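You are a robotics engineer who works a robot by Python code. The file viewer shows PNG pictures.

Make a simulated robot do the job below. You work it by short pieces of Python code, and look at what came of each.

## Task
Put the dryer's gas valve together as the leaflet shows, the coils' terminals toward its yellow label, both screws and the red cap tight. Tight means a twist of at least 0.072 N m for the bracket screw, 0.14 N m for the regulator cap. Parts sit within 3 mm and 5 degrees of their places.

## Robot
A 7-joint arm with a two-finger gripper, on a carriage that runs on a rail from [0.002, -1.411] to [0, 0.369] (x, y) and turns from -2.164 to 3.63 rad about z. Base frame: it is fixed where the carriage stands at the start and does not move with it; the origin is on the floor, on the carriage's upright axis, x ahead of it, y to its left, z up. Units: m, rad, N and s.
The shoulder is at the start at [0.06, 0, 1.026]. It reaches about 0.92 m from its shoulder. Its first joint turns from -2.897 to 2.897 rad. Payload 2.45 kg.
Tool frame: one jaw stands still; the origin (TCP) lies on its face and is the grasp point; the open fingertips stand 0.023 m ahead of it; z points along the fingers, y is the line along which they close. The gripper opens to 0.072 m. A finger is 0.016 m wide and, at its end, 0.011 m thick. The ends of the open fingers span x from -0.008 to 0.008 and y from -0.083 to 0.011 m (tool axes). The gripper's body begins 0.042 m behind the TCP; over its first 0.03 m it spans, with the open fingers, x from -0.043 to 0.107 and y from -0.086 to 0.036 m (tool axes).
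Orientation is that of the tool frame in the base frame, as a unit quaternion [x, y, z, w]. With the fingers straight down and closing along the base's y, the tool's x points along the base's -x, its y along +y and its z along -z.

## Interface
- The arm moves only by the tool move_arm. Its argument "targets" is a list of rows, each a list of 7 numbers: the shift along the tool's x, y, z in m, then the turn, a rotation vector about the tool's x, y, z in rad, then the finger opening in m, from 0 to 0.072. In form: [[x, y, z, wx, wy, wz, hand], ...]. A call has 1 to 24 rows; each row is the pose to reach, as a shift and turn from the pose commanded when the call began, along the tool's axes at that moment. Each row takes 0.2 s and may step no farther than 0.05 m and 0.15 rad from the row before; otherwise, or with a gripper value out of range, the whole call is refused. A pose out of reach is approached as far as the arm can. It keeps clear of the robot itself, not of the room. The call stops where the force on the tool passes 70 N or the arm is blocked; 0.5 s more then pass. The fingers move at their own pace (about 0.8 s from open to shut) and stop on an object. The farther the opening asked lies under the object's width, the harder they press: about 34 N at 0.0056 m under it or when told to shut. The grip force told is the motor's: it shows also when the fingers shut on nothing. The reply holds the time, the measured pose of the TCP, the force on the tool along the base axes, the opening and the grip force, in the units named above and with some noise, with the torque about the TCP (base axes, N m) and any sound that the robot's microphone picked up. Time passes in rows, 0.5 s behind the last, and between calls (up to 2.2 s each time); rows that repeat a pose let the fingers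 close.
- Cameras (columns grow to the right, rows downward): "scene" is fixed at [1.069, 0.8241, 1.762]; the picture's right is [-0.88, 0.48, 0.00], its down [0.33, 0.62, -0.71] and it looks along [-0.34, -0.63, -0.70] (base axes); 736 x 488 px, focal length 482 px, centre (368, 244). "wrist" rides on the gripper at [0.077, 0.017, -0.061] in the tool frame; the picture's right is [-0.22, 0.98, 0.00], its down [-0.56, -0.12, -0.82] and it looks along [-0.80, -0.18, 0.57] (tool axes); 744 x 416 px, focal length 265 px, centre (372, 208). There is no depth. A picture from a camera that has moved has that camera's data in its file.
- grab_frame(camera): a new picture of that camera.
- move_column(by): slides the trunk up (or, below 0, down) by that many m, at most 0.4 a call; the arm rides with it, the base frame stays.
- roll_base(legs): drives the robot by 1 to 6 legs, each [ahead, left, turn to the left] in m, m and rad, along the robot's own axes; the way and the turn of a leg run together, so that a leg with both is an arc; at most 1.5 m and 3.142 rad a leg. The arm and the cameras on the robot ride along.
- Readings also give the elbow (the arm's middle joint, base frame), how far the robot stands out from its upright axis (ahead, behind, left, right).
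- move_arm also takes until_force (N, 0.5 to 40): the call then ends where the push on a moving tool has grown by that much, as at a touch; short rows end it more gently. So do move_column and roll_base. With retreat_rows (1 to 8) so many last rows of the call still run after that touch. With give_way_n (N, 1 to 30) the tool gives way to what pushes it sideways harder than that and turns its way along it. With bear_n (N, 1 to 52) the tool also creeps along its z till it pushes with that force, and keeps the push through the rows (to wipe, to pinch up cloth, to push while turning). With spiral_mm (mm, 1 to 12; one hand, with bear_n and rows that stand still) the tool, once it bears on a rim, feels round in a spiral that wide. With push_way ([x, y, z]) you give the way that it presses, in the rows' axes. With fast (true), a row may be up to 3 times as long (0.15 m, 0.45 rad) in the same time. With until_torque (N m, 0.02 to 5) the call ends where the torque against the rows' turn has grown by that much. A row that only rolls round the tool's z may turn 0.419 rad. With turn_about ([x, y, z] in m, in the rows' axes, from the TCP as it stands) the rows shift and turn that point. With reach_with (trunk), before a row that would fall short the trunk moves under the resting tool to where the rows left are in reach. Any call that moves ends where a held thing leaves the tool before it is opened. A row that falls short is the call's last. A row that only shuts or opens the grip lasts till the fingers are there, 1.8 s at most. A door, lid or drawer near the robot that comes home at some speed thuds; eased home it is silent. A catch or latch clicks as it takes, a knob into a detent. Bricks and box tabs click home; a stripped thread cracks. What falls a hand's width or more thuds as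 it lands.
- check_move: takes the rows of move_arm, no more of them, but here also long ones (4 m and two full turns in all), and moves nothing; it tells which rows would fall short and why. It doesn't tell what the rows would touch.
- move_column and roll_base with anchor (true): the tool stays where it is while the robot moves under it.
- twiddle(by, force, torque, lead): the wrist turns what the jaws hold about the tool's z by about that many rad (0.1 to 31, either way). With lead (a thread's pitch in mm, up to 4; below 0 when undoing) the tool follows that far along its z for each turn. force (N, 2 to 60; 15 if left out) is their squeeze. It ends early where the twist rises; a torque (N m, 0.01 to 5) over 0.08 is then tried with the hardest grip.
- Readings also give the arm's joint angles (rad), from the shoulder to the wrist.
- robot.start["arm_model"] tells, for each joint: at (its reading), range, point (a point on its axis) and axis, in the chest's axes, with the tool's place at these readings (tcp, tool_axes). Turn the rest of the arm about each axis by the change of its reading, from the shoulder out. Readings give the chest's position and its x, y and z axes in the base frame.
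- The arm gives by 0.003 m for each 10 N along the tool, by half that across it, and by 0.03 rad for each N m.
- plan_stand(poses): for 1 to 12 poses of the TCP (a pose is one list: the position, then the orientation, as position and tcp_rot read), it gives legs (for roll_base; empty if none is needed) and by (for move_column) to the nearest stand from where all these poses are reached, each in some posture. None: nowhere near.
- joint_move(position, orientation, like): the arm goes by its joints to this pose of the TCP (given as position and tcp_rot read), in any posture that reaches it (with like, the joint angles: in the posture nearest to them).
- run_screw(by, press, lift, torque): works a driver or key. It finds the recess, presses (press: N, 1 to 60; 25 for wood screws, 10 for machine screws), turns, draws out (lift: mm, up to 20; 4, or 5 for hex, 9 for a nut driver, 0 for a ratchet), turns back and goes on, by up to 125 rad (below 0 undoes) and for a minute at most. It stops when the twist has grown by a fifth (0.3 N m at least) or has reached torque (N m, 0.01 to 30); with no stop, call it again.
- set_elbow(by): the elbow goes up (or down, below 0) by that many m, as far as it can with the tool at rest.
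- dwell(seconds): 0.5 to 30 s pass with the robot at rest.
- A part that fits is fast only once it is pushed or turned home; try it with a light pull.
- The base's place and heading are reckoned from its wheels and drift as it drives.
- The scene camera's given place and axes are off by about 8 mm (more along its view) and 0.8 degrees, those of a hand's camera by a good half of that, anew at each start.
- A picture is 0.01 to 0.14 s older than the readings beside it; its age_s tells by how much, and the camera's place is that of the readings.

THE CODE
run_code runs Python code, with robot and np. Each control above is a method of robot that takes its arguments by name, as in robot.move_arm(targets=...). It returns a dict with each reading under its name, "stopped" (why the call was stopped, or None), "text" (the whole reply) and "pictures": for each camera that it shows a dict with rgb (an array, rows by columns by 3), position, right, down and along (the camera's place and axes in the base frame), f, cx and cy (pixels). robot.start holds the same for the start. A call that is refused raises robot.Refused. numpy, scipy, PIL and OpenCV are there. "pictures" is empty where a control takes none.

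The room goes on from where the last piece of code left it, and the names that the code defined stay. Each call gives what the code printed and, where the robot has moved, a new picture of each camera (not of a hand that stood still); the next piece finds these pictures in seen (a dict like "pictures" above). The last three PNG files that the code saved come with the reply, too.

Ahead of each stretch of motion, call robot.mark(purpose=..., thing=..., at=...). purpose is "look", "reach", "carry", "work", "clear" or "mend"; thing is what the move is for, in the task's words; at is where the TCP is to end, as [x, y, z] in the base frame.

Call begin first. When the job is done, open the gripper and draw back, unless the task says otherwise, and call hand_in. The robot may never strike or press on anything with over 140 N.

Request:
begin()

```text
The code runs in /workdir/runs/start0.
t: 0.0
position: [0.4191, -0.2225, 1.2534]
tcp_rot: [0.0, 1.0, 0.0, 0.001]
force: [0.3, -0.1, 0.6]
moment: [0.01, -0.01, -0.02]
grip_width: 0.0721
grip_force: 0.1
joint angles: [0.389, 0.147, -0.194, 1.503, -0.536, 1.805, -1.147]
elbow: [0.1481, -0.0422, 1.4226]
trunk travel left (down, up): [-0.509, 0.081]
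robot x, y, heading: [0.0013, -0.0001, -0.002]
stands out: [0.481, 0.228, 0.579, 1.621]
chest position: [0.0008, -0.0006, 1.0269]
chest axes: [[1.0, 0.0, 0.0], [0.0, 1.0, 0.0], [0.0, 0.0, 1.0]]
at 0 s; pictures: scene, wrist
```

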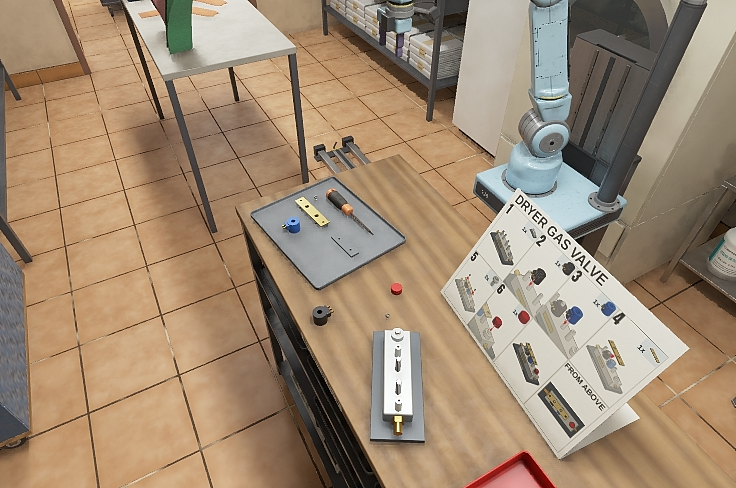

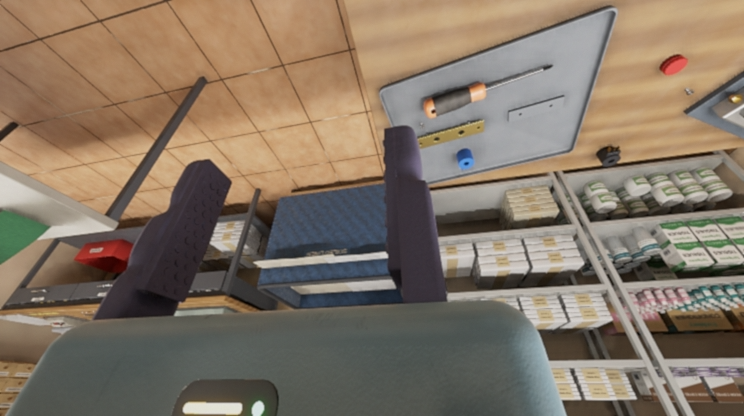

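```python
from PIL import Image
import cv2
print(robot.start.keys())
print(robot.start['text'])
print(robot.start['arm_model'])
p=robot.start['pictures']
for k in p:
    print(k,{a:b for a,b in p[k].items() if a!='rgb'})
def crop(pic,box,scale,name):
    im=Image.fromarray(pic['rgb'] if isinstance(pic,dict) else pic).crop(box)
    im=im.resize((int(im.width*scale),int(im.height*scale)),Image.LANCZOS); im.save(name)
crop(p['scene'],(430,180,700,470),4.5,'leaf.png')
crop(p['scene'],(240,165,460,455),4.5,'parts.png')
```

```text
dict_keys(['stopped', 'text', 't', 'position', 'tcp_rot', 'force', 'moment', 'grip_width', 'grip_force', 'joint angles', 'elbow', 'trunk travel left (down, up)', 'robot x, y, heading', 'stands out', 'chest position', 'chest axes', 'pictures', 'arm_model'])
t: 0.0
position: [0.4191, -0.2225, 1.2534]
tcp_rot: [0.0, 1.0, 0.0, 0.001]
force: [0.3, -0.1, 0.6]
moment: [0.01, -0.01, -0.02]
grip_width: 0.0721
grip_force: 0.1
joint angles: [0.389, 0.147, -0.194, 1.503, -0.536, 1.805, -1.147]
elbow: [0.1481, -0.0422, 1.4226]
trunk travel left (down, up): [-0.509, 0.081]
robot x, y, heading: [0.0013, -0.0001, -0.002]
stands out: [0.481, 0.228, 0.579, 1.621]
chest position: [0.0008, -0.0006, 1.0269]
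chest axes: [[1.0, 0.0, 0.0], [0.0, 1.0, 0.0], [0.0, 0.0, 1.0]]
{'at': [0.38921, 0.14626, -0.19443, 1.50325, -0.53512, 1.80432, -1.14738], 'range': [[-2.86234, 2.86234], [-1.46608, 2.05949], [-2.56563, 2.56563], [0.03491, 2.56563], [-2.86234, 2.86234], [-2.86234, 2.86234], [-3.00197, 3.00197]], 'point': [[0.06, 0.0, -0.1684], [0.06, 0.0, 0.0], [0.0764, -0.0067, 0.1205], [0.1463, -0.0434, 0.3961], [0.2356, -0.1011, 0.4264], [0.419, -0.2222, 0.4096], [0.4191, -0.2222, 0.3396]], 'axis': [[0.0, 0.0, -1.0], [0.3795, 0.9252, 0.0], [0.1349, -0.0553, 0.9893], [0.5491, 0.8353, -0.0282], [0.832, -0.5495, -0.0758], [0.7904, 0.3553, -0.4991], [0.0012, 0.0004, -1.0]], 'slides': [False, False, False, False, False, False, False], 'tcp': [0.4192, -0.2221, 0.228], 'tool_axes': [[-1.0, 0.0009, -0.0012], [0.0009, 1.0, 0.0004], [0.0012, 0.0004, -1.0]]}
scene {'position': array([1.069 , 0.8241, 1.762 ]), 'right': array([-0.8793,  0.4763,  0.    ]), 'down': array([ 0.3347,  0.6179, -0.7114]), 'along': array([-0.3389, -0.6256, -0.7027]), 'f': 482.0, 'cx': 368.0, 'cy': 244.0, 'age_s': 0.045}
wrist {'position': array([ 0.3419, -0.2045,  1.3158]), 'right': array([ 2.186e-01,  9.758e-01, -7.000e-04]), 'down': array([ 0.5584, -0.1246,  0.8202]), 'along': array([ 0.8003, -0.1796, -0.5721]), 'f': 264.9, 'cx': 372.0, 'cy': 208.0, 'age_s': 0.022}
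at 0 s; pictures: leaf.png, parts.png
```

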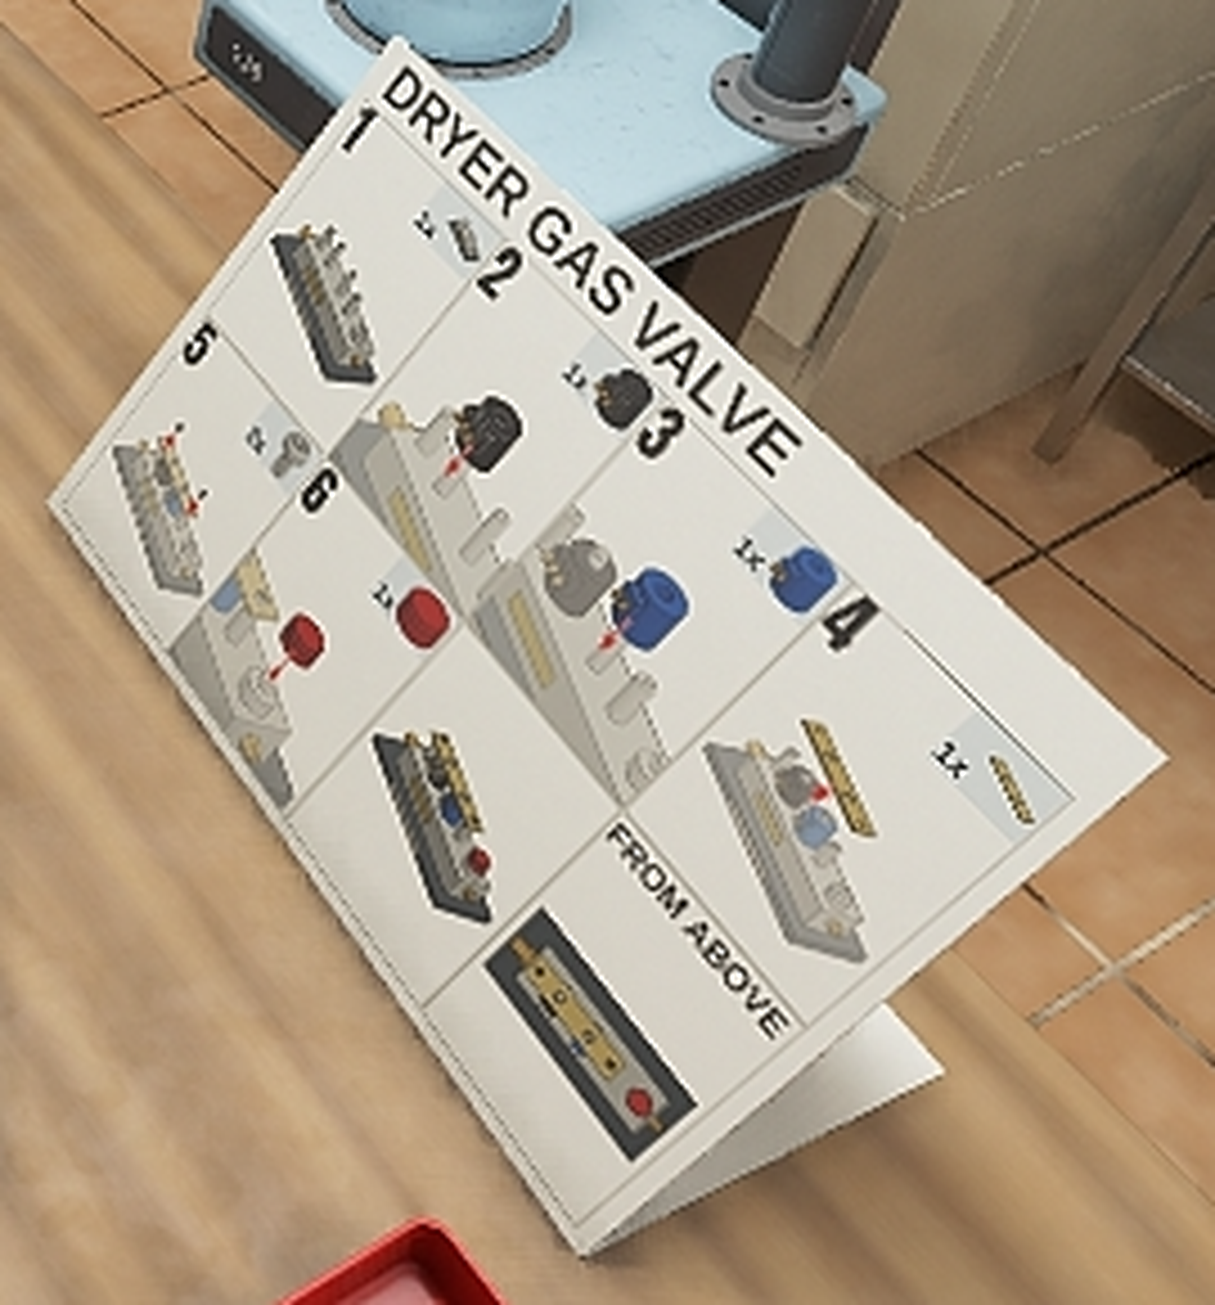

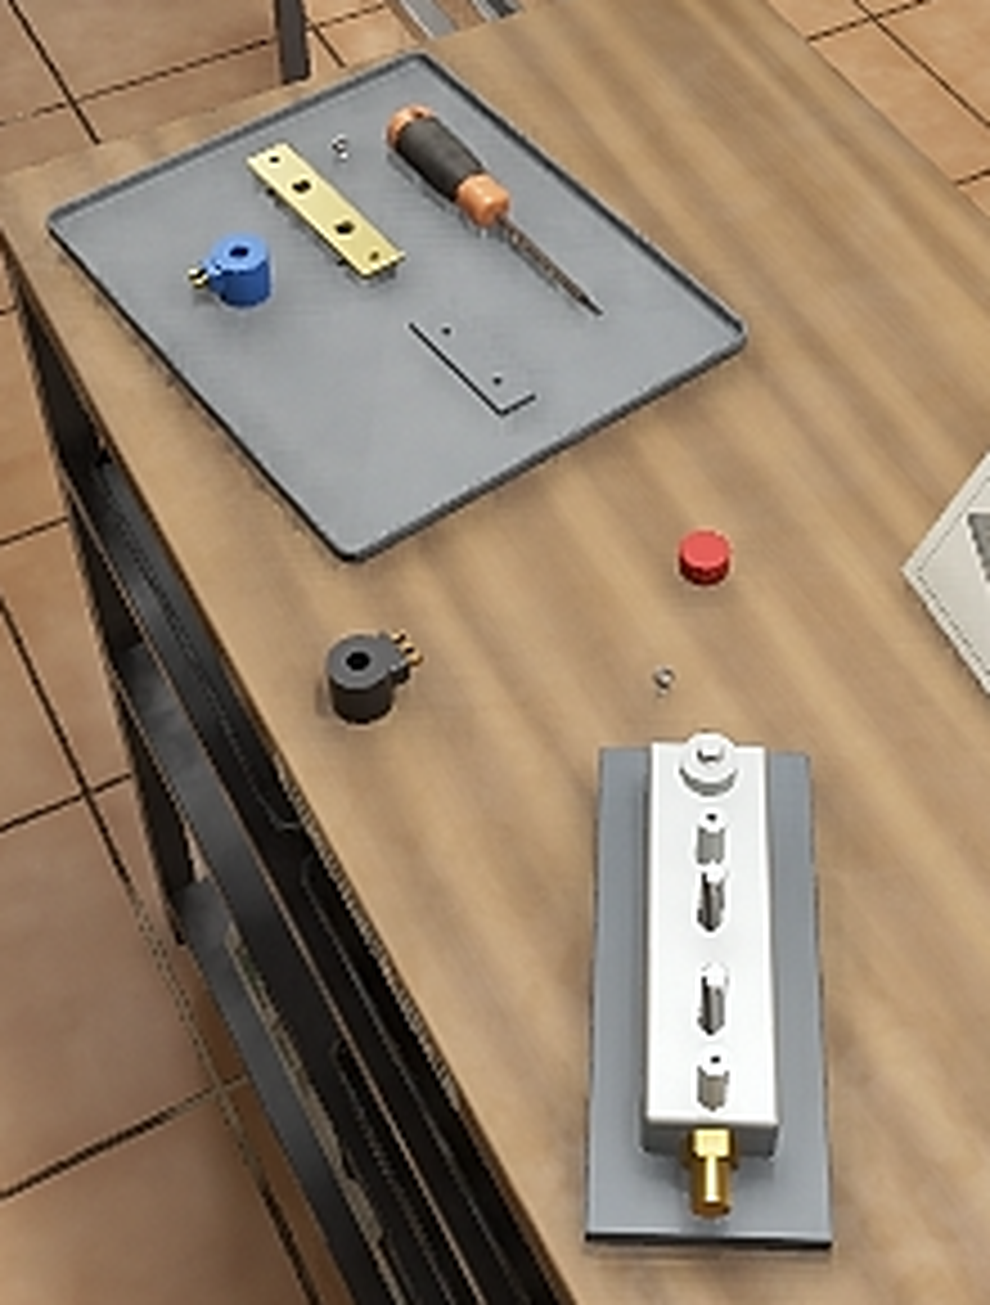

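```python
def grab(cam,n=1):
    ps=[robot.grab_frame(camera=cam)['pictures'][cam] for i in range(n)]
    q=dict(ps[-1]); q['rgb']=np.clip(np.mean([a['rgb'].astype(float) for a in ps],0)+.5,0,255).astype(np.uint8)
    for k in ('position','right','down','along'): q[k]=np.mean([a[k] for a in ps],0)
    return q
r=robot.grab_frame(camera='scene'); print(r['text'], r.keys())
S0=grab('scene',8); W0=grab('wrist',8)
src=np.float32([[430+397/4.5,180+35/4.5],[430+1168/4.5,180+757/4.5],[430+585/4.5,180+1257/4.5],[430+47/4.5,180+503/4.5]])
H=cv2.getPerspectiveTransform(src,np.float32([[0,0],[1500,0],[1500,1000],[0,1000]]))
Image.fromarray(cv2.warpPerspective(S0['rgb'],H,(1500,1000),flags=cv2.INTER_CUBIC)).save('leaf.png')
crop(W0,(370,0,744,200),4,'w.png')
def ray(p,u,v):
    d=p['along']+p['right']*(u-p['cx'])/p['f']+p['down']*(v-p['cy'])/p['f']
    return p['position'],d/np.linalg.norm(d)
def atz(p,u,v,z):
    o,d=ray(p,u,v); return o+d*(z-o[2])/d[2]
def tri(*obs):
    A=np.zeros((3,3));b=np.zeros(3)
    rs=[ray(*o) for o in obs]
    for o,d in rs:
        M=np.eye(3)-np.outer(d,d);A+=M;b+=M@o
    x=np.linalg.solve(A,b)
    return x,[round(float(np.linalg.norm(np.cross(x-o,d))),4) for o,d in rs]
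def proj(p,X):
    d=np.asarray(X)-p['position']; z=d@p['along']
    return np.stack([p['cx']+p['f']*(d@p['right'])/z,p['cy']+p['f']*(d@p['down'])/z],-1)
np.set_printoptions(precision=4,suppress=True)
print('cap',tri((S0,396.5,287),(W0,674,65)))
print('screw',tri((S0,387.5,316),(W0,689,92)))
print('screw2',tri((S0,315.5,198),(W0,421,124)))
print('blue',tri((S0,293,221),(W0,466,163)))
print('black',tri((S0,319.5,312),(W0,611,158)))
print('drvtip',tri((S0,373.5,235),(W0,553,66)))
```

```text
taken dict_keys(['stopped', 'text', 'taken', 'pictures'])
cap (array([0.6565, 0.2106, 0.8924]), [0.0033, 0.0033])
screw (array([0.7174, 0.2711, 0.8896]), [0.0021, 0.0021])
screw2 (array([ 0.6881, -0.1862,  0.8869]), [0.0042, 0.0042])
blue (array([ 0.7903, -0.0994,  0.9116]), [0.0032, 0.0032])
black (array([0.8495, 0.2023, 0.9056]), [0.0043, 0.0043])
drvtip (array([0.6179, 0.0271, 0.89  ]), [0.0027, 0.0027])
at 0 s; pictures: leaf.png, w.png
```

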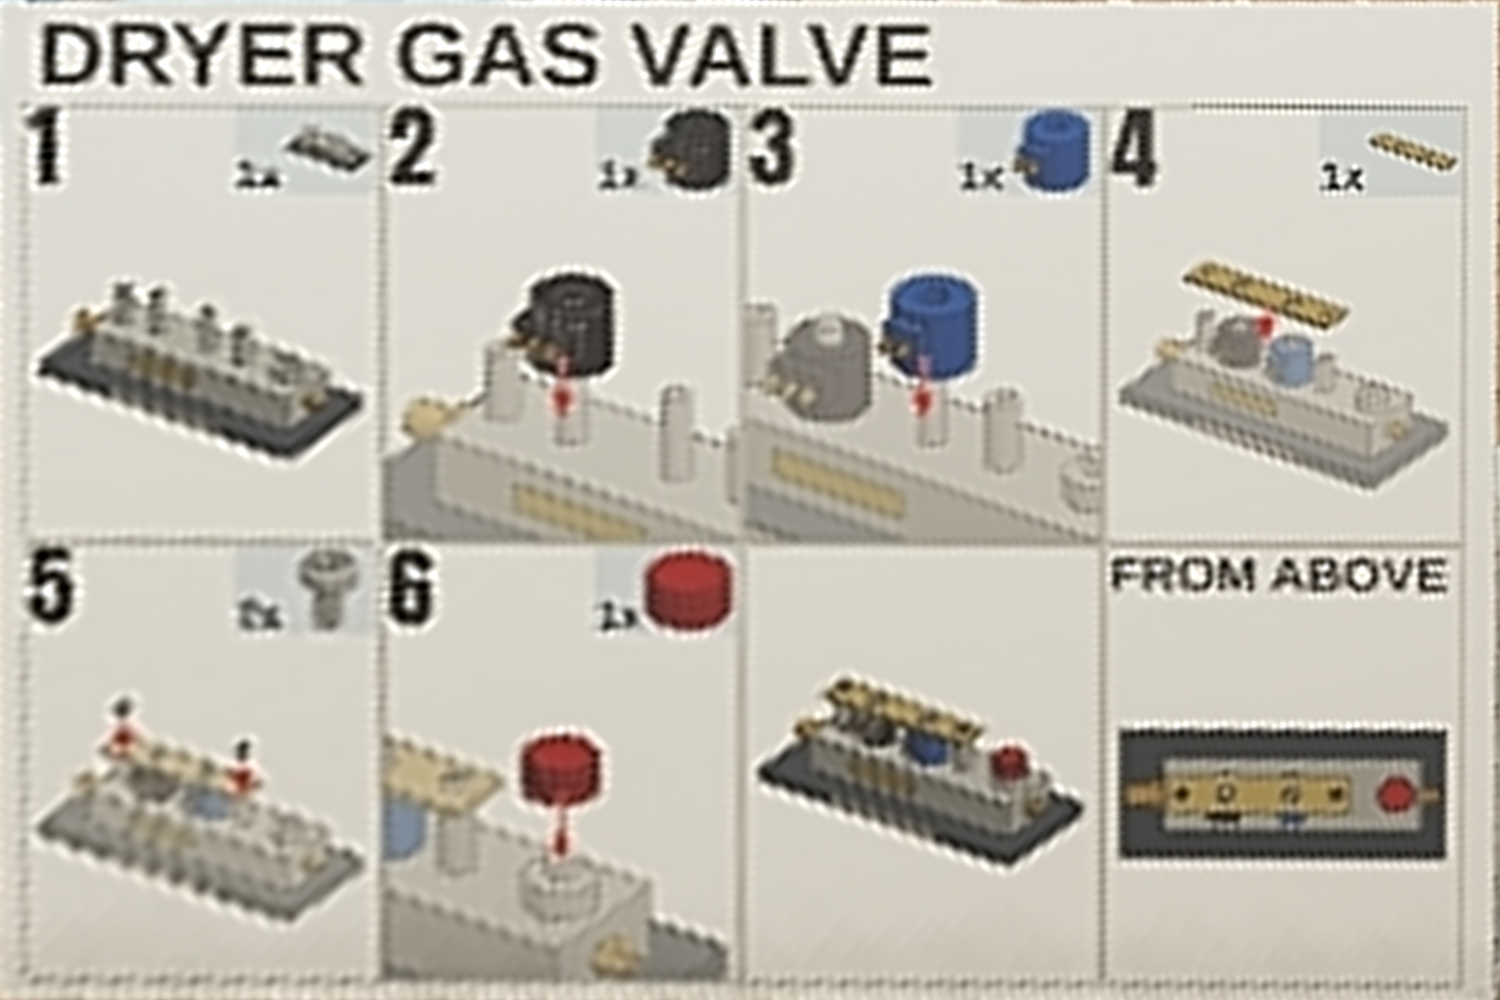

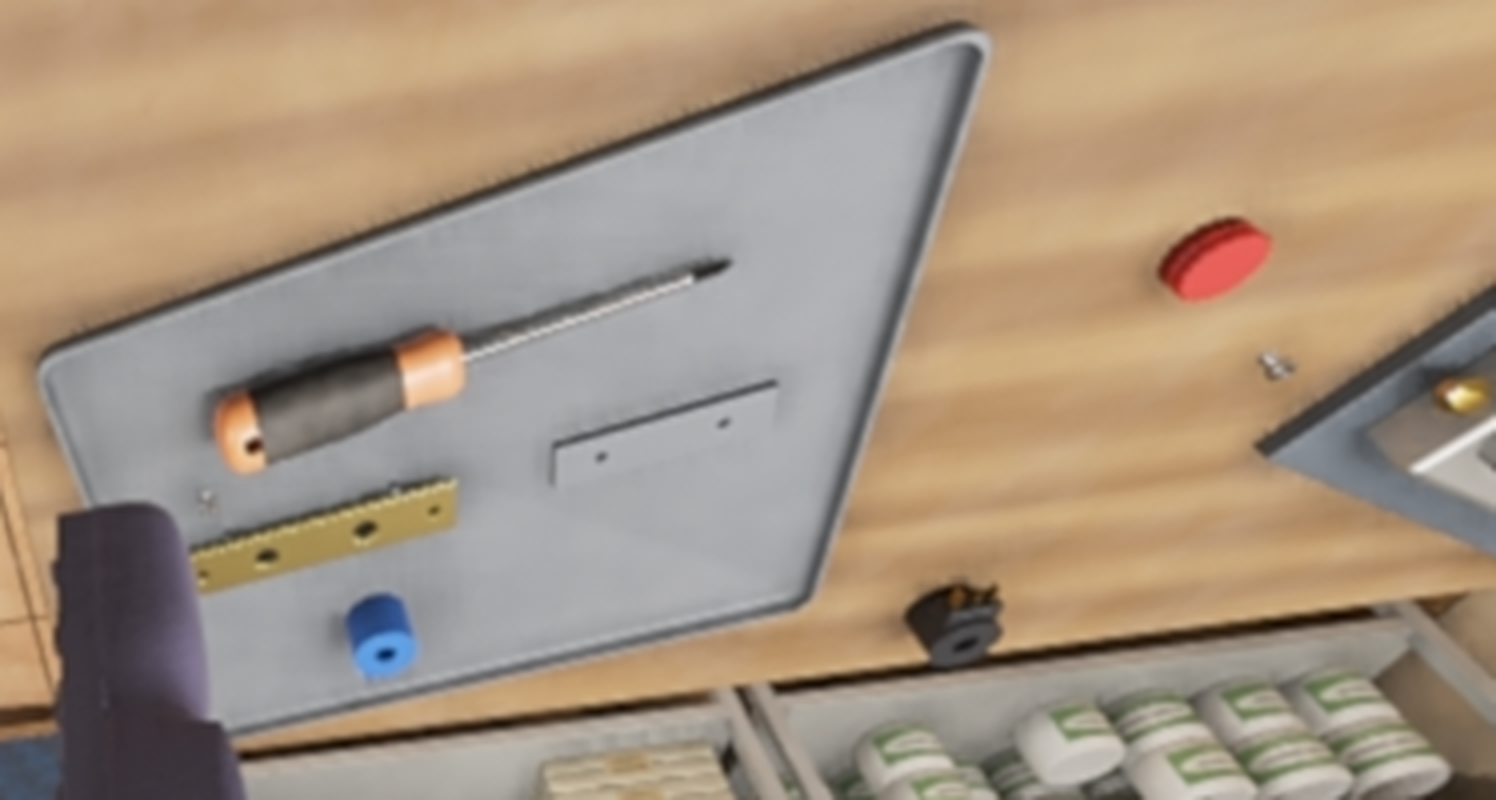

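```python
zt=0.88
for n,(u,v) in dict(leafBL=(440.4,291.8),leafBR=(560,459.3),leafBack=(640,418),plate1=(373.5,331),plate2=(420,332.5),plate3=(424.5,441),plate4=(370.3,440),tabc1=(235,205),tabc2=(400,155)).items(): print(n,atz(S0,u,v,zt))
for z in (1.05,1.1,1.12,1.15): print(z,atz(S0,518,187.8,z),atz(S0,689.6,348.2,z))
for n,(u,v) in dict(reg=(710,775),st1=(711,860),p1=(711,925),p2=(713,1028),st2=(713,1100)).items(): print(n,atz(S0,240+u/4.5,165+v/4.5,0.92))
crop(S0,(360,310,440,450),9,'v.png')
crop(S0,(275,180,385,265),12,'t.png')
crop(S0,(305,275,415,335),12,'b.png')
```

```text
leafBL [0.5696 0.262  0.88  ]
leafBR [0.6026 0.6859 0.88  ]
leafBack [0.4124 0.7011 0.88  ]
plate1 [0.7628 0.2843 0.88  ]
plate2 [0.6749 0.3364 0.88  ]
plate3 [0.7981 0.5425 0.88  ]
plate4 [0.885  0.4933 0.88  ]
tabc1 [ 0.9004 -0.2792  0.88  ]
tabc2 [ 0.3603 -0.269   0.88  ]
1.05 [0.3205 0.1929 1.05  ] [0.3597 0.6793 1.05  ]
1.1 [0.373  0.2372 1.1   ] [0.4095 0.6894 1.1   ]
1.12 [0.394 0.255 1.12 ] [0.4294 0.6935 1.12  ]
1.15 [0.4256 0.2816 1.15  ] [0.4593 0.6996 1.15  ]
reg [0.7398 0.3465 0.92  ]
st1 [0.7627 0.3855 0.92  ]
p1 [0.7796 0.4135 0.92  ]
p2 [0.8039 0.4557 0.92  ]
st2 [0.8204 0.4831 0.92  ]
at 0 s; pictures: v.png, t.png, b.png
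```

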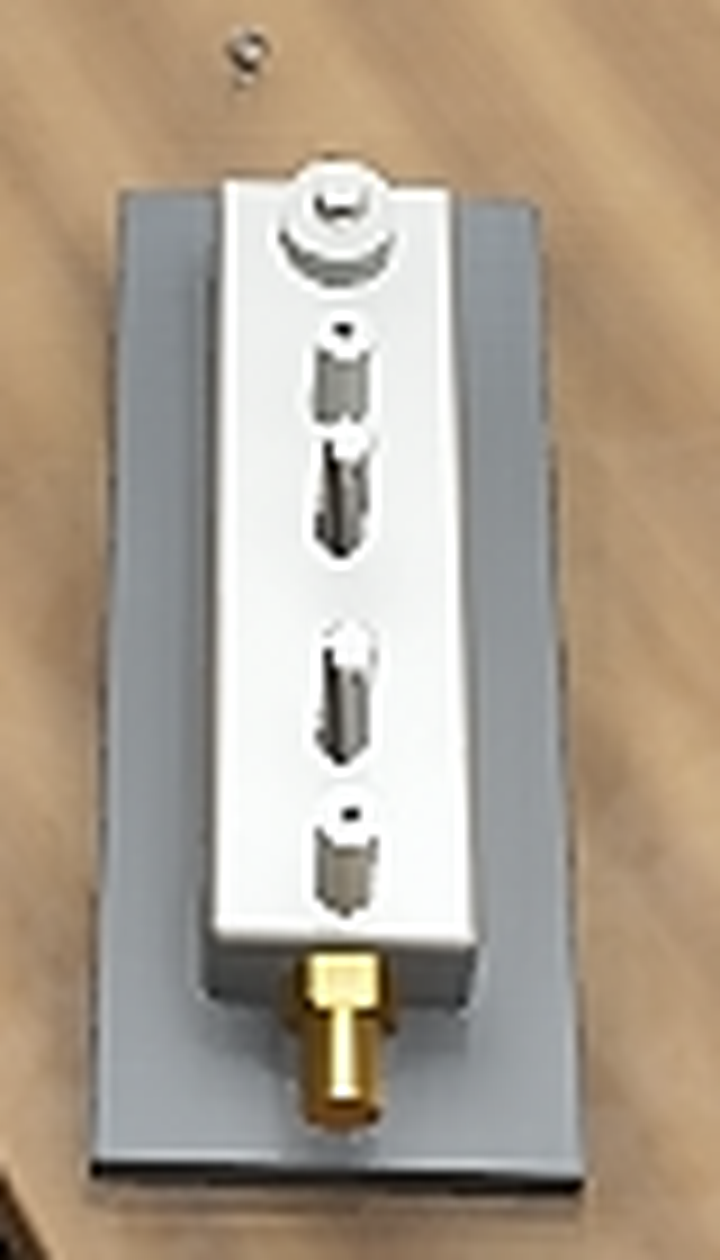

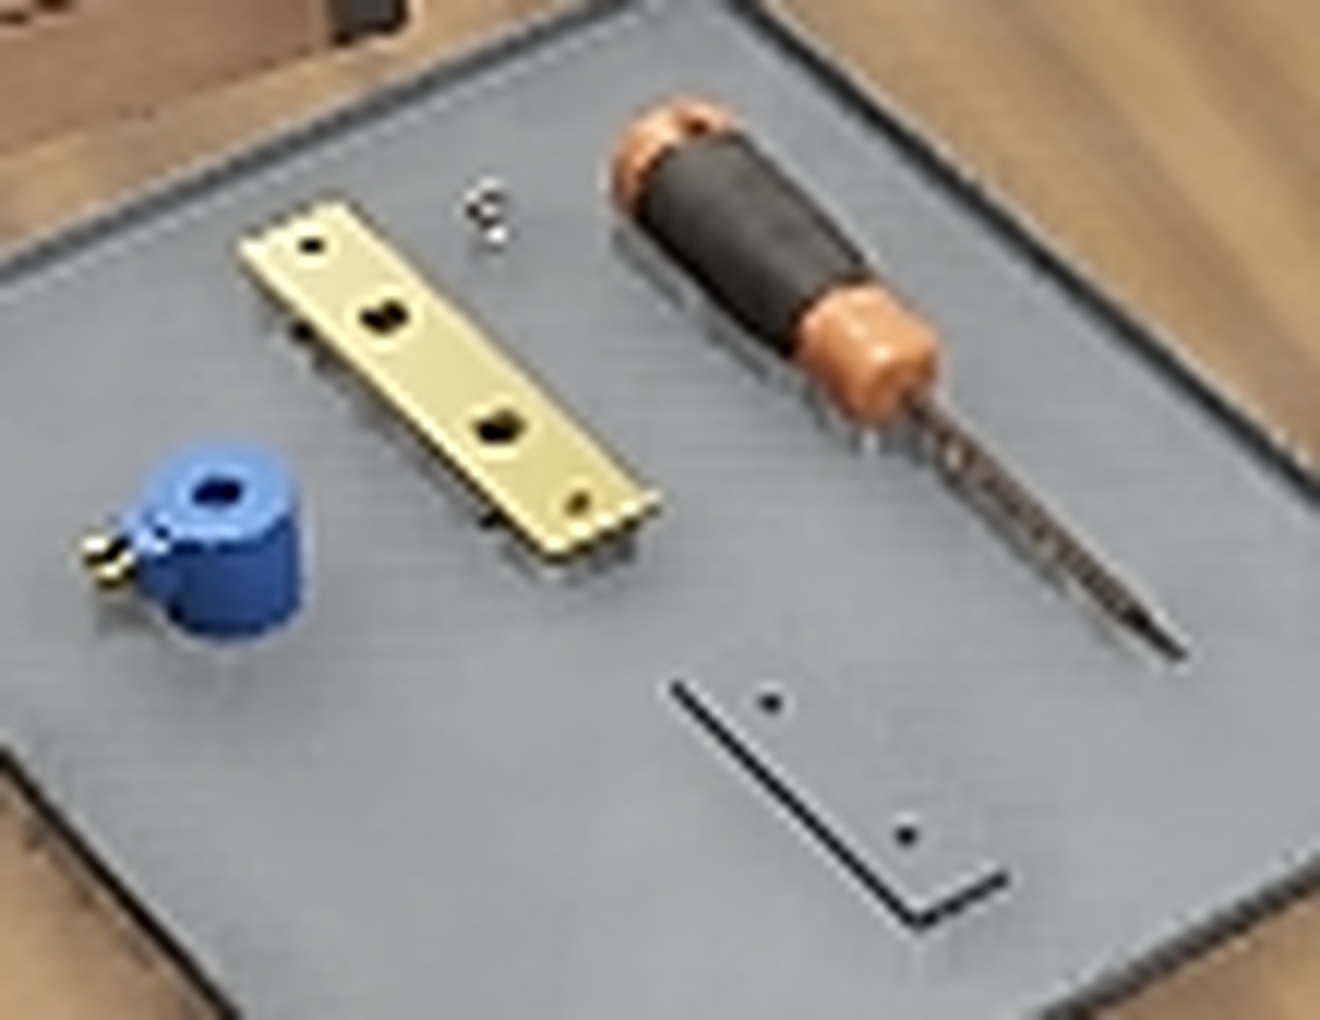

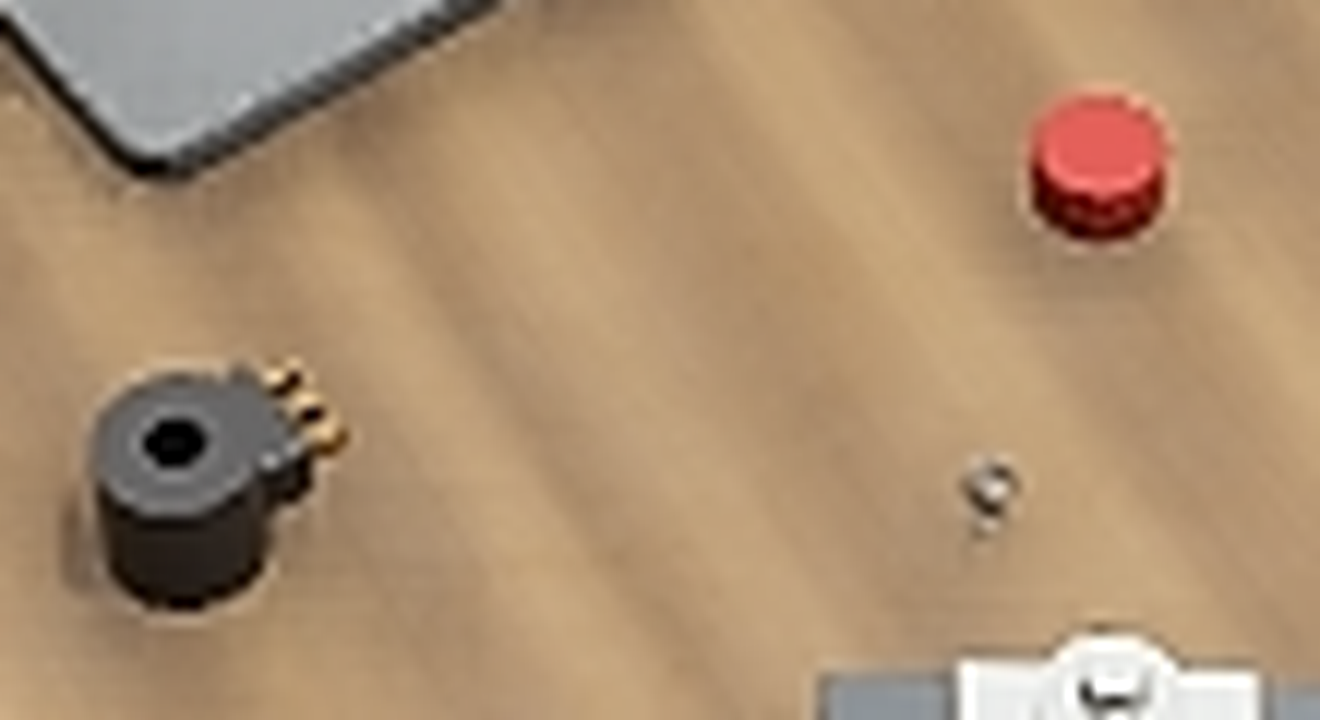

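```python
from scipy.spatial.transform import Rotation as Rot
from scipy.optimize import least_squares
BL=atz(S0,440.4,291.8,zt);BR=atz(S0,560,459.3,zt)
e=(BR-BL);e/=np.linalg.norm(e)
for B,uv in ((BL,(518,187.8)),(BR,(689.6,348.2))):
    o,d=ray(S0,*uv); t=((B-o)@e)/(d@e); X=o+t*d; print(X,np.linalg.norm(X-B))
def res(x):
    n=np.array([-e[1],e[0],0]); up=n*x[0]+np.array([0,0,x[1]])
    return np.r_[proj(S0,BL+up)-(518,187.8),proj(S0,BR+up)-(689.6,348.2)]
s=least_squares(res,[0.1,0.28]);print(s.x,s.fun,np.linalg.norm(BR-BL))
def Rtool(yaw,tilt=0,tdir=0):
    # yaw: heading (deg) of the tool's x (camera side) with the fingers down; tilt: fingers lean toward heading tdir
    a=np.radians(yaw); x=np.array([np.cos(a),np.sin(a),0]); z=np.array([0,0,-1.]); R=np.c_[x,np.cross(z,x),z]
    b=np.radians(tdir); ax=np.cross(z,[np.cos(b),np.sin(b),0])
    return Rot.from_rotvec(ax*np.radians(tilt)).as_matrix()@R
def pose(p,R): return [float(v) for v in np.r_[p,Rot.from_matrix(R).as_quat()]]
for n,p_ in dict(st2=(0.82,0.483,0.98),p2=(0.804,0.456,0.98),p1=(0.78,0.413,0.98),st1=(0.763,0.385,0.98),reg=(0.74,0.346,0.96),black=(0.85,0.2,0.92)).items():
    for t in (0,15,30):
        try: print(n,t,robot.plan_stand(poses=[pose(p_,Rtool(0,t,0))])['text'].replace('\n',' | '))
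        except Exception as ex: print(n,t,ex)
crop(S0,(460,0,720,240),4.5,'rob.png')
crop(S0,(360,0,450,80),10,'hand.png')
```

```text
[0.4165 0.2739 1.1414] 0.3031618141039839
[0.4503 0.6978 1.1409] 0.3023293663129257
[0.1531 0.2609] [-0.2283  0.2098  0.1798 -0.1291] 0.4251863324633004
st2 0 legs: None | by: None
st2 15 legs: None | by: None
st2 30 legs: [[-0.0004, 0.3664, 0.0]] | by: 0.0
p2 0 legs: None | by: None
p2 15 legs: None | by: None
p2 30 legs: [[-0.0004, 0.3664, 0.0]] | by: 0.0
p1 0 legs: None | by: None
p1 15 legs: [[-0.0004, 0.3011, 0.0]] | by: 0.0
p1 30 legs: [[-0.0004, 0.3011, 0.0]] | by: 0.0
st1 0 legs: None | by: None
st1 15 legs: [[-0.0004, 0.3011, 0.0]] | by: 0.0
st1 30 legs: [[-0.0004, 0.3011, 0.0]] | by: 0.0
reg 0 legs: [[-0.0004, 0.3011, 0.0]] | by: 0.0
reg 15 legs: [[-0.0004, 0.3011, 0.0]] | by: 0.0
reg 30 legs: [[-0.0004, 0.3011, 0.0]] | by: 0.0
black 0 legs: None | by: None
black 15 legs: None | by: None
black 30 legs: None | by: None
at 0 s; pictures: scene, wrist, rob.png, hand.png
```

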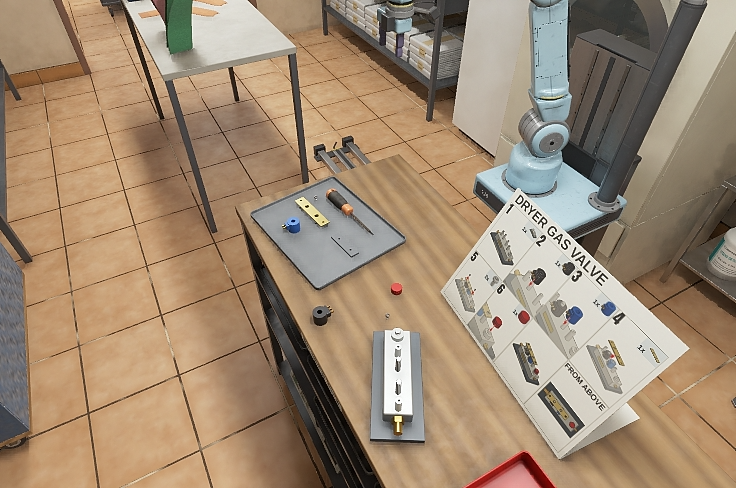

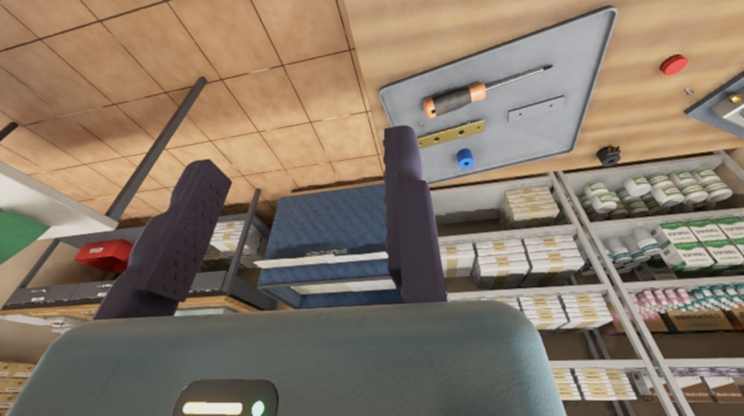

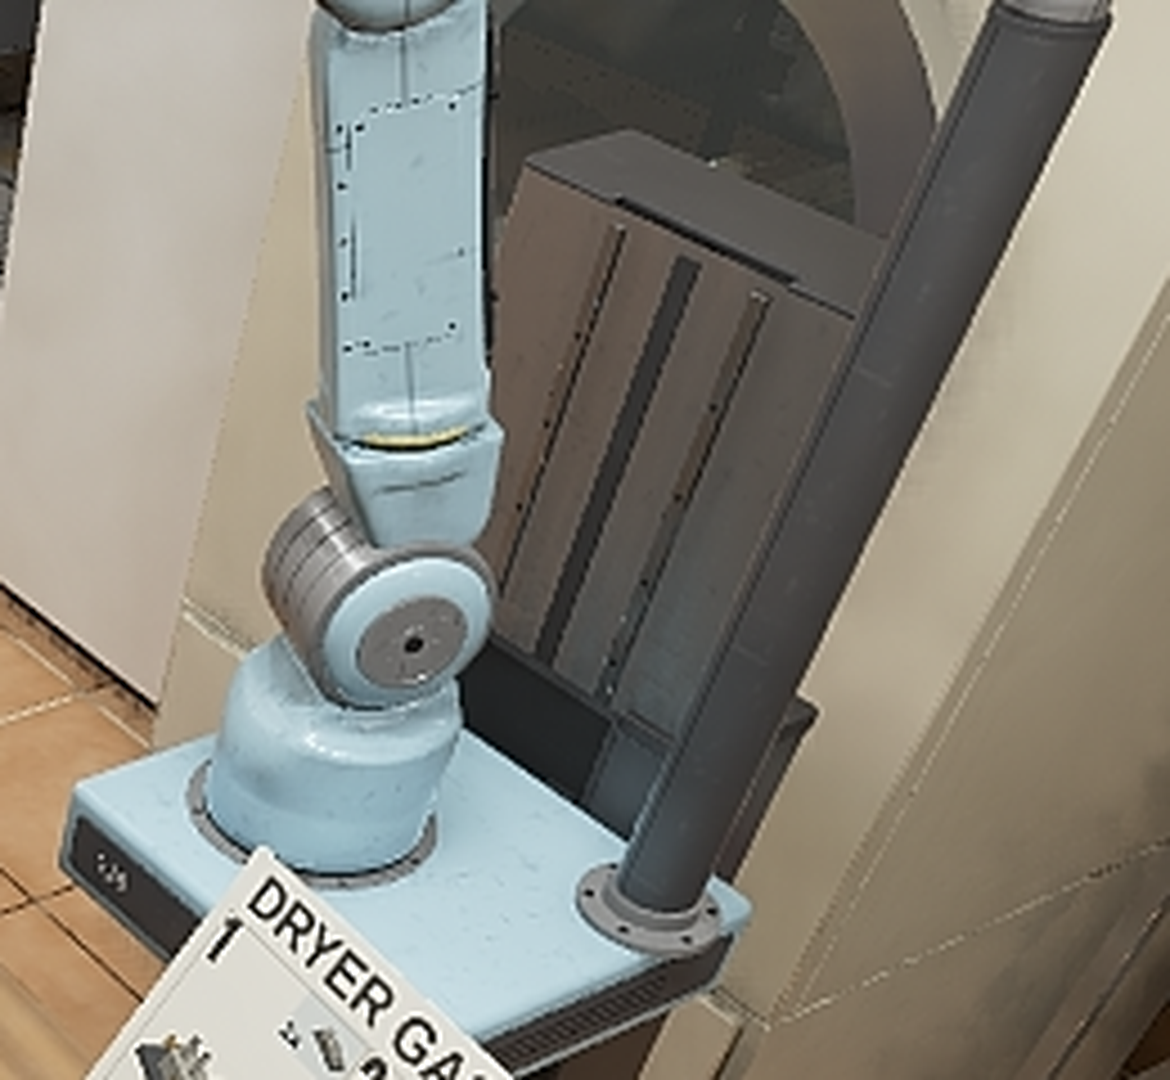

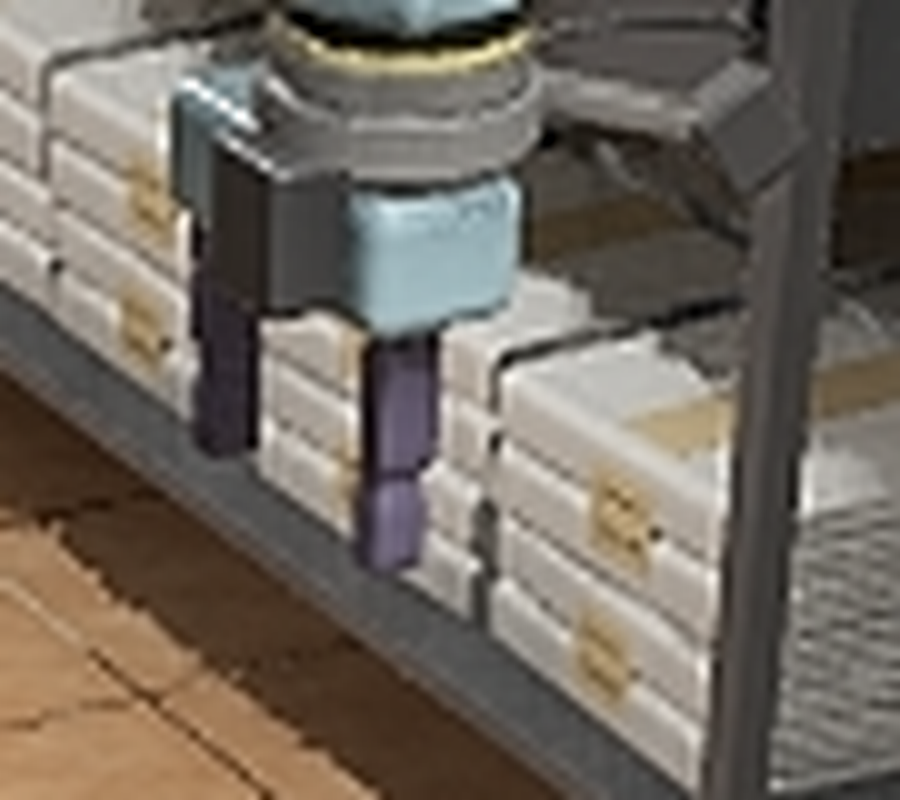

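```python
P0=np.array(robot.start['position']);R0=Rot.from_quat(robot.start['tcp_rot']).as_matrix()
def rel(p,R,p0,R0_,g): return [float(v) for v in np.r_[R0_.T@(np.array(p)-p0),Rot.from_matrix(R0_.T@R).as_rotvec(),g]]
for x in (0.74,0.76,0.77,0.78,0.79,0.80):
    print(x,robot.check_move(targets=[rel((x,0,0.92),R0,P0,R0,0.072)])['text'].replace('\n',' | '))
print(proj(S0,P0+R0@[0,0.0055,0.023]),proj(S0,P0+R0@[0,-0.0775,0.023]),proj(S0,[0.06,0,1.027]),proj(S0,[0.06,0,1.027-0.1684]))
print('wrist', [proj(W0,P0+R0@np.array(q)) for q in ([0.008,0,0.023],[-0.008,0,0.023],[0.008,0.011,0.023],[0.008,-0.072,0.023],[-0.008,-0.072,0.023],[0,0,0])])
print(R0.T@(W0['position']-P0),R0.T@W0['right'],R0.T@W0['down'],R0.T@W0['along'])
im=(np.clip((W0['rgb']/255.)**0.5,0,1)*255).astype(np.uint8)
crop(im,(80,100,480,330),4,'w.png')
```

```text
0.74 every row is in reach
0.76 every row is in reach
0.77 every row is in reach
0.78 every row is in reach
0.79 every row is in reach
0.8 would fall short: row 1 (row 1: the arm is stretched; short by 0.014 m and 0.0 rad; no clear posture reaches the last pose from here; it does with the tool turned by [0.367, -0.367, 0.0] rad about the base axes; with reach_with the robot looks for a place from which the rows are in reach)
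[397.2431  57.1692] [381.3812  45.59  ] [541.5403 130.3242] [527.7794 178.0318]
wrist [array([366.1671, 136.1842]), array([374.4885, 163.5479]), array([392.9989, 131.3998]), array([212.2766, 163.6245]), array([234.5592, 185.699 ]), array([370.3041, 192.6681])]
[ 0.0771  0.018  -0.0626] [-0.2186  0.9758  0.0011] [-0.56   -0.1246 -0.8191] [-0.7992 -0.1796  0.5737]
at 0 s; pictures: scene, wrist, w.png
```

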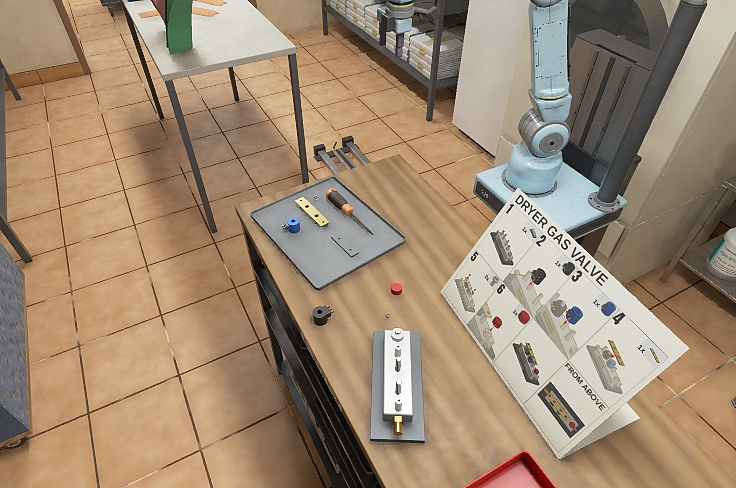

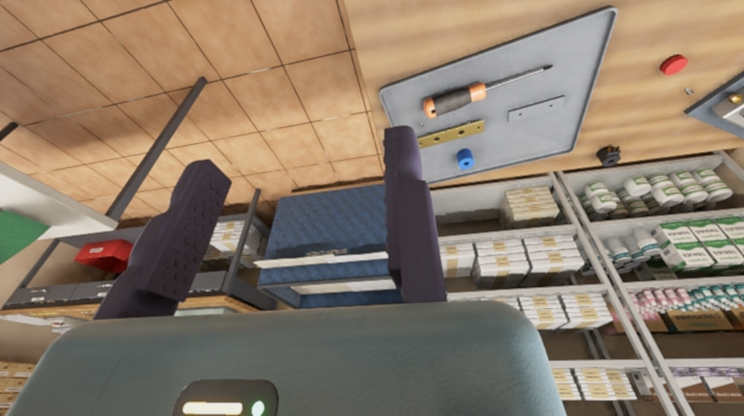

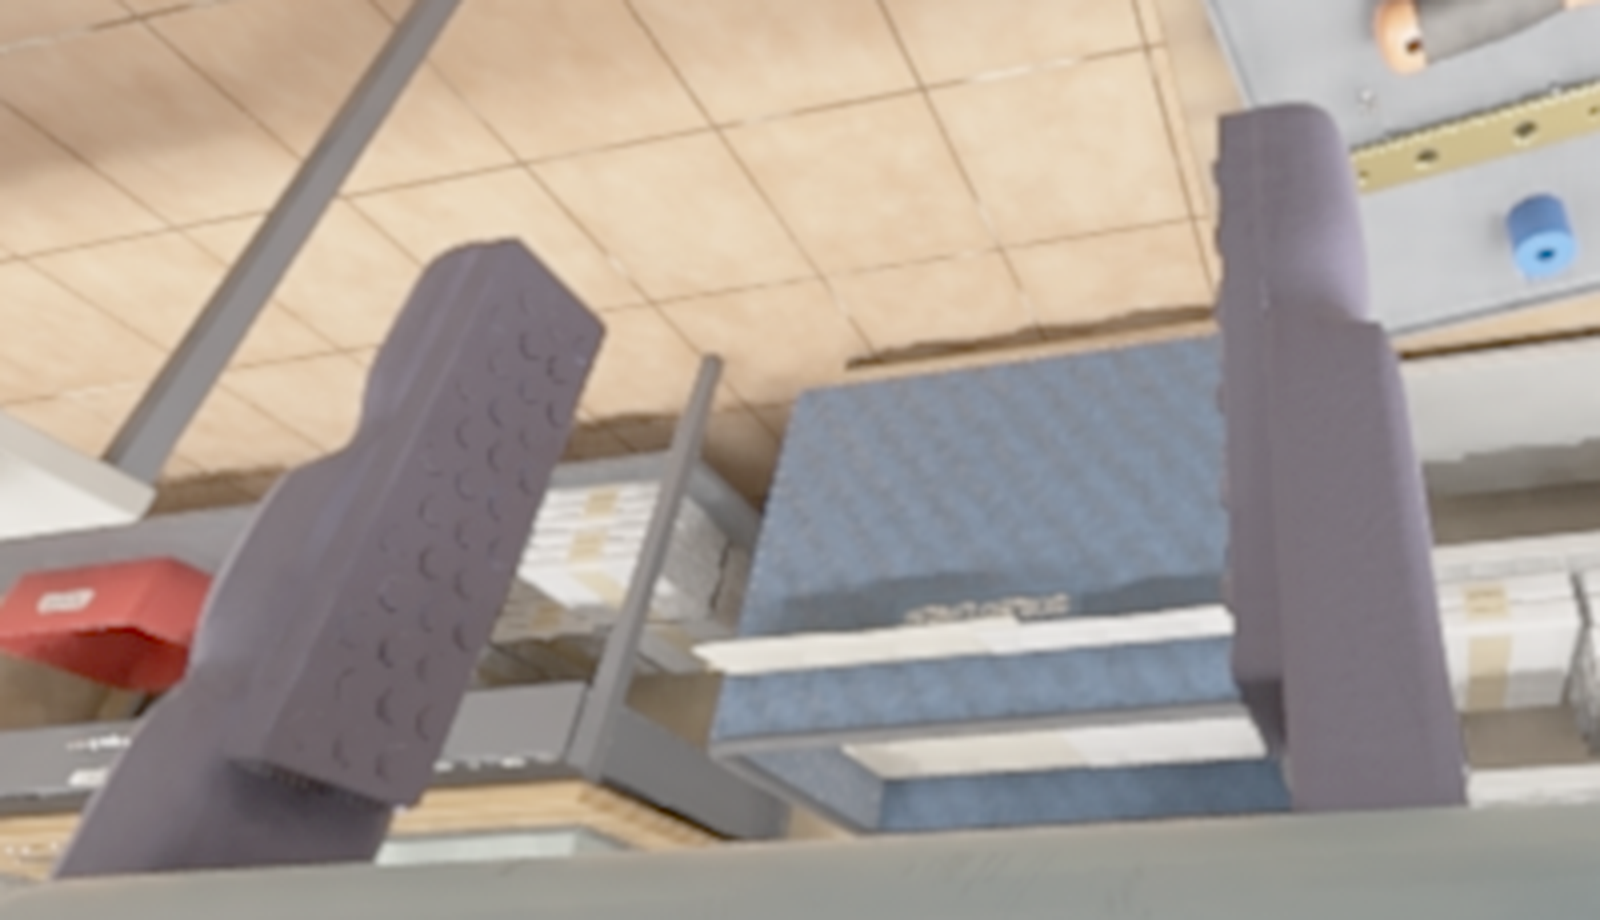

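```python
AM=robot.start['arm_model']
def fk(q):
    R=np.eye(3);t=np.zeros(3);pts=[]
    for i in range(7):
        a=np.array(AM['axis'][i]);a=a/np.linalg.norm(a);p=np.array(AM['point'][i])
        pts.append(R@p+t)
        Ri=Rot.from_rotvec(a*(q[i]-AM['at'][i])).as_matrix()
        t=t+R@(p-Ri@p);R=R@Ri
    return R@np.array(AM['tcp'])+t,R@np.array(AM['tool_axes']).T,pts
class St: pass
st=St(); st.last=robot.start; st.P=P0.copy(); st.R=R0.copy(); st.g=0.072
def meas(r=None):
    r=r or st.last
    return np.array(r['position']),Rot.from_quat(r['tcp_rot']).as_matrix()
def sync(r=None): st.P,st.R=meas(r)
def show(r):
    print('t',r['t'],'stop:',r['stopped'],'| p',r['position'],'F',r['force'],'M',r['moment'],'g',r['grip_width'],r['grip_force'])
    print('   q',r['joint angles'],'elb',r['elbow'],'chest',r['chest position'],'base',r['robot x, y, heading'])
    known=('t:','position','tcp_rot','force:','moment:','grip_','joint angles','elbow','trunk travel','robot x','stands out','chest')
    ex=[l for l in r['text'].split('\n') if not l.startswith(known)]
    if ex: print('   ',ex)
V={}
def snap(name,n=6):
    w=grab('wrist',n); w['P'],w['R']=meas(); w['g']=st.last['grip_width']; w['q']=st.last['joint angles']; w['base']=st.last['robot x, y, heading']; w['Pc']=st.P.copy(); w['Rc']=st.R.copy(); V[name]=w; return w
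snap('start')
robot.mark(purpose='reach',thing='gas valve',at=[0.752,0.366,0.925])
r=robot.move_column(by=0.08); st.last=r; sync(); show(r); snap('up')
r=robot.roll_base(legs=[[0,0.367,0]]); st.last=r; sync(); show(r); snap('rolled')
for k,w in V.items(): print(k,w['R'].T@(w['position']-w['P']),w['R'].T@w['right'],w['R'].T@w['along'])
crop(V['rolled'],(200,0,744,260),3,'w.png')
```

```text
t 1.5 stop: None | p [0.4192, -0.221, 1.3344] F [0.2, 0.0, 0.4] M [-0.01, 0.0, 0.0] g 0.0721 0.0
   q [0.387, 0.147, -0.197, 1.504, -0.534, 1.803, -1.147] elb [0.1426, -0.0448, 1.5039] chest [0.0001, 0.0004, 1.1062] base [0.0013, -0.0001, -0.002]
t 4.1 stop: None | p [0.4177, 0.1438, 1.3343] F [0.0, -0.3, -0.3] M [0.01, -0.02, 0.03] g 0.0721 0.0
   q [0.387, 0.147, -0.195, 1.504, -0.534, 1.805, -1.147] elb [0.1461, 0.3209, 1.503] chest [-0.0007, 0.3653, 1.108] base [-0.0028, 0.3656, -0.003]
start [ 0.0771  0.018  -0.0626] [-0.2186  0.9758  0.0011] [-0.7992 -0.1796  0.5737]
up [ 0.078   0.0166 -0.0617] [-0.2169  0.9761 -0.0029] [-0.8005 -0.1762  0.5728]
rolled [ 0.0775  0.0171 -0.0615] [-0.2185  0.9758 -0.0004] [-0.7989 -0.1788  0.5743]
at 4 s; pictures: scene, wrist, w.png
```

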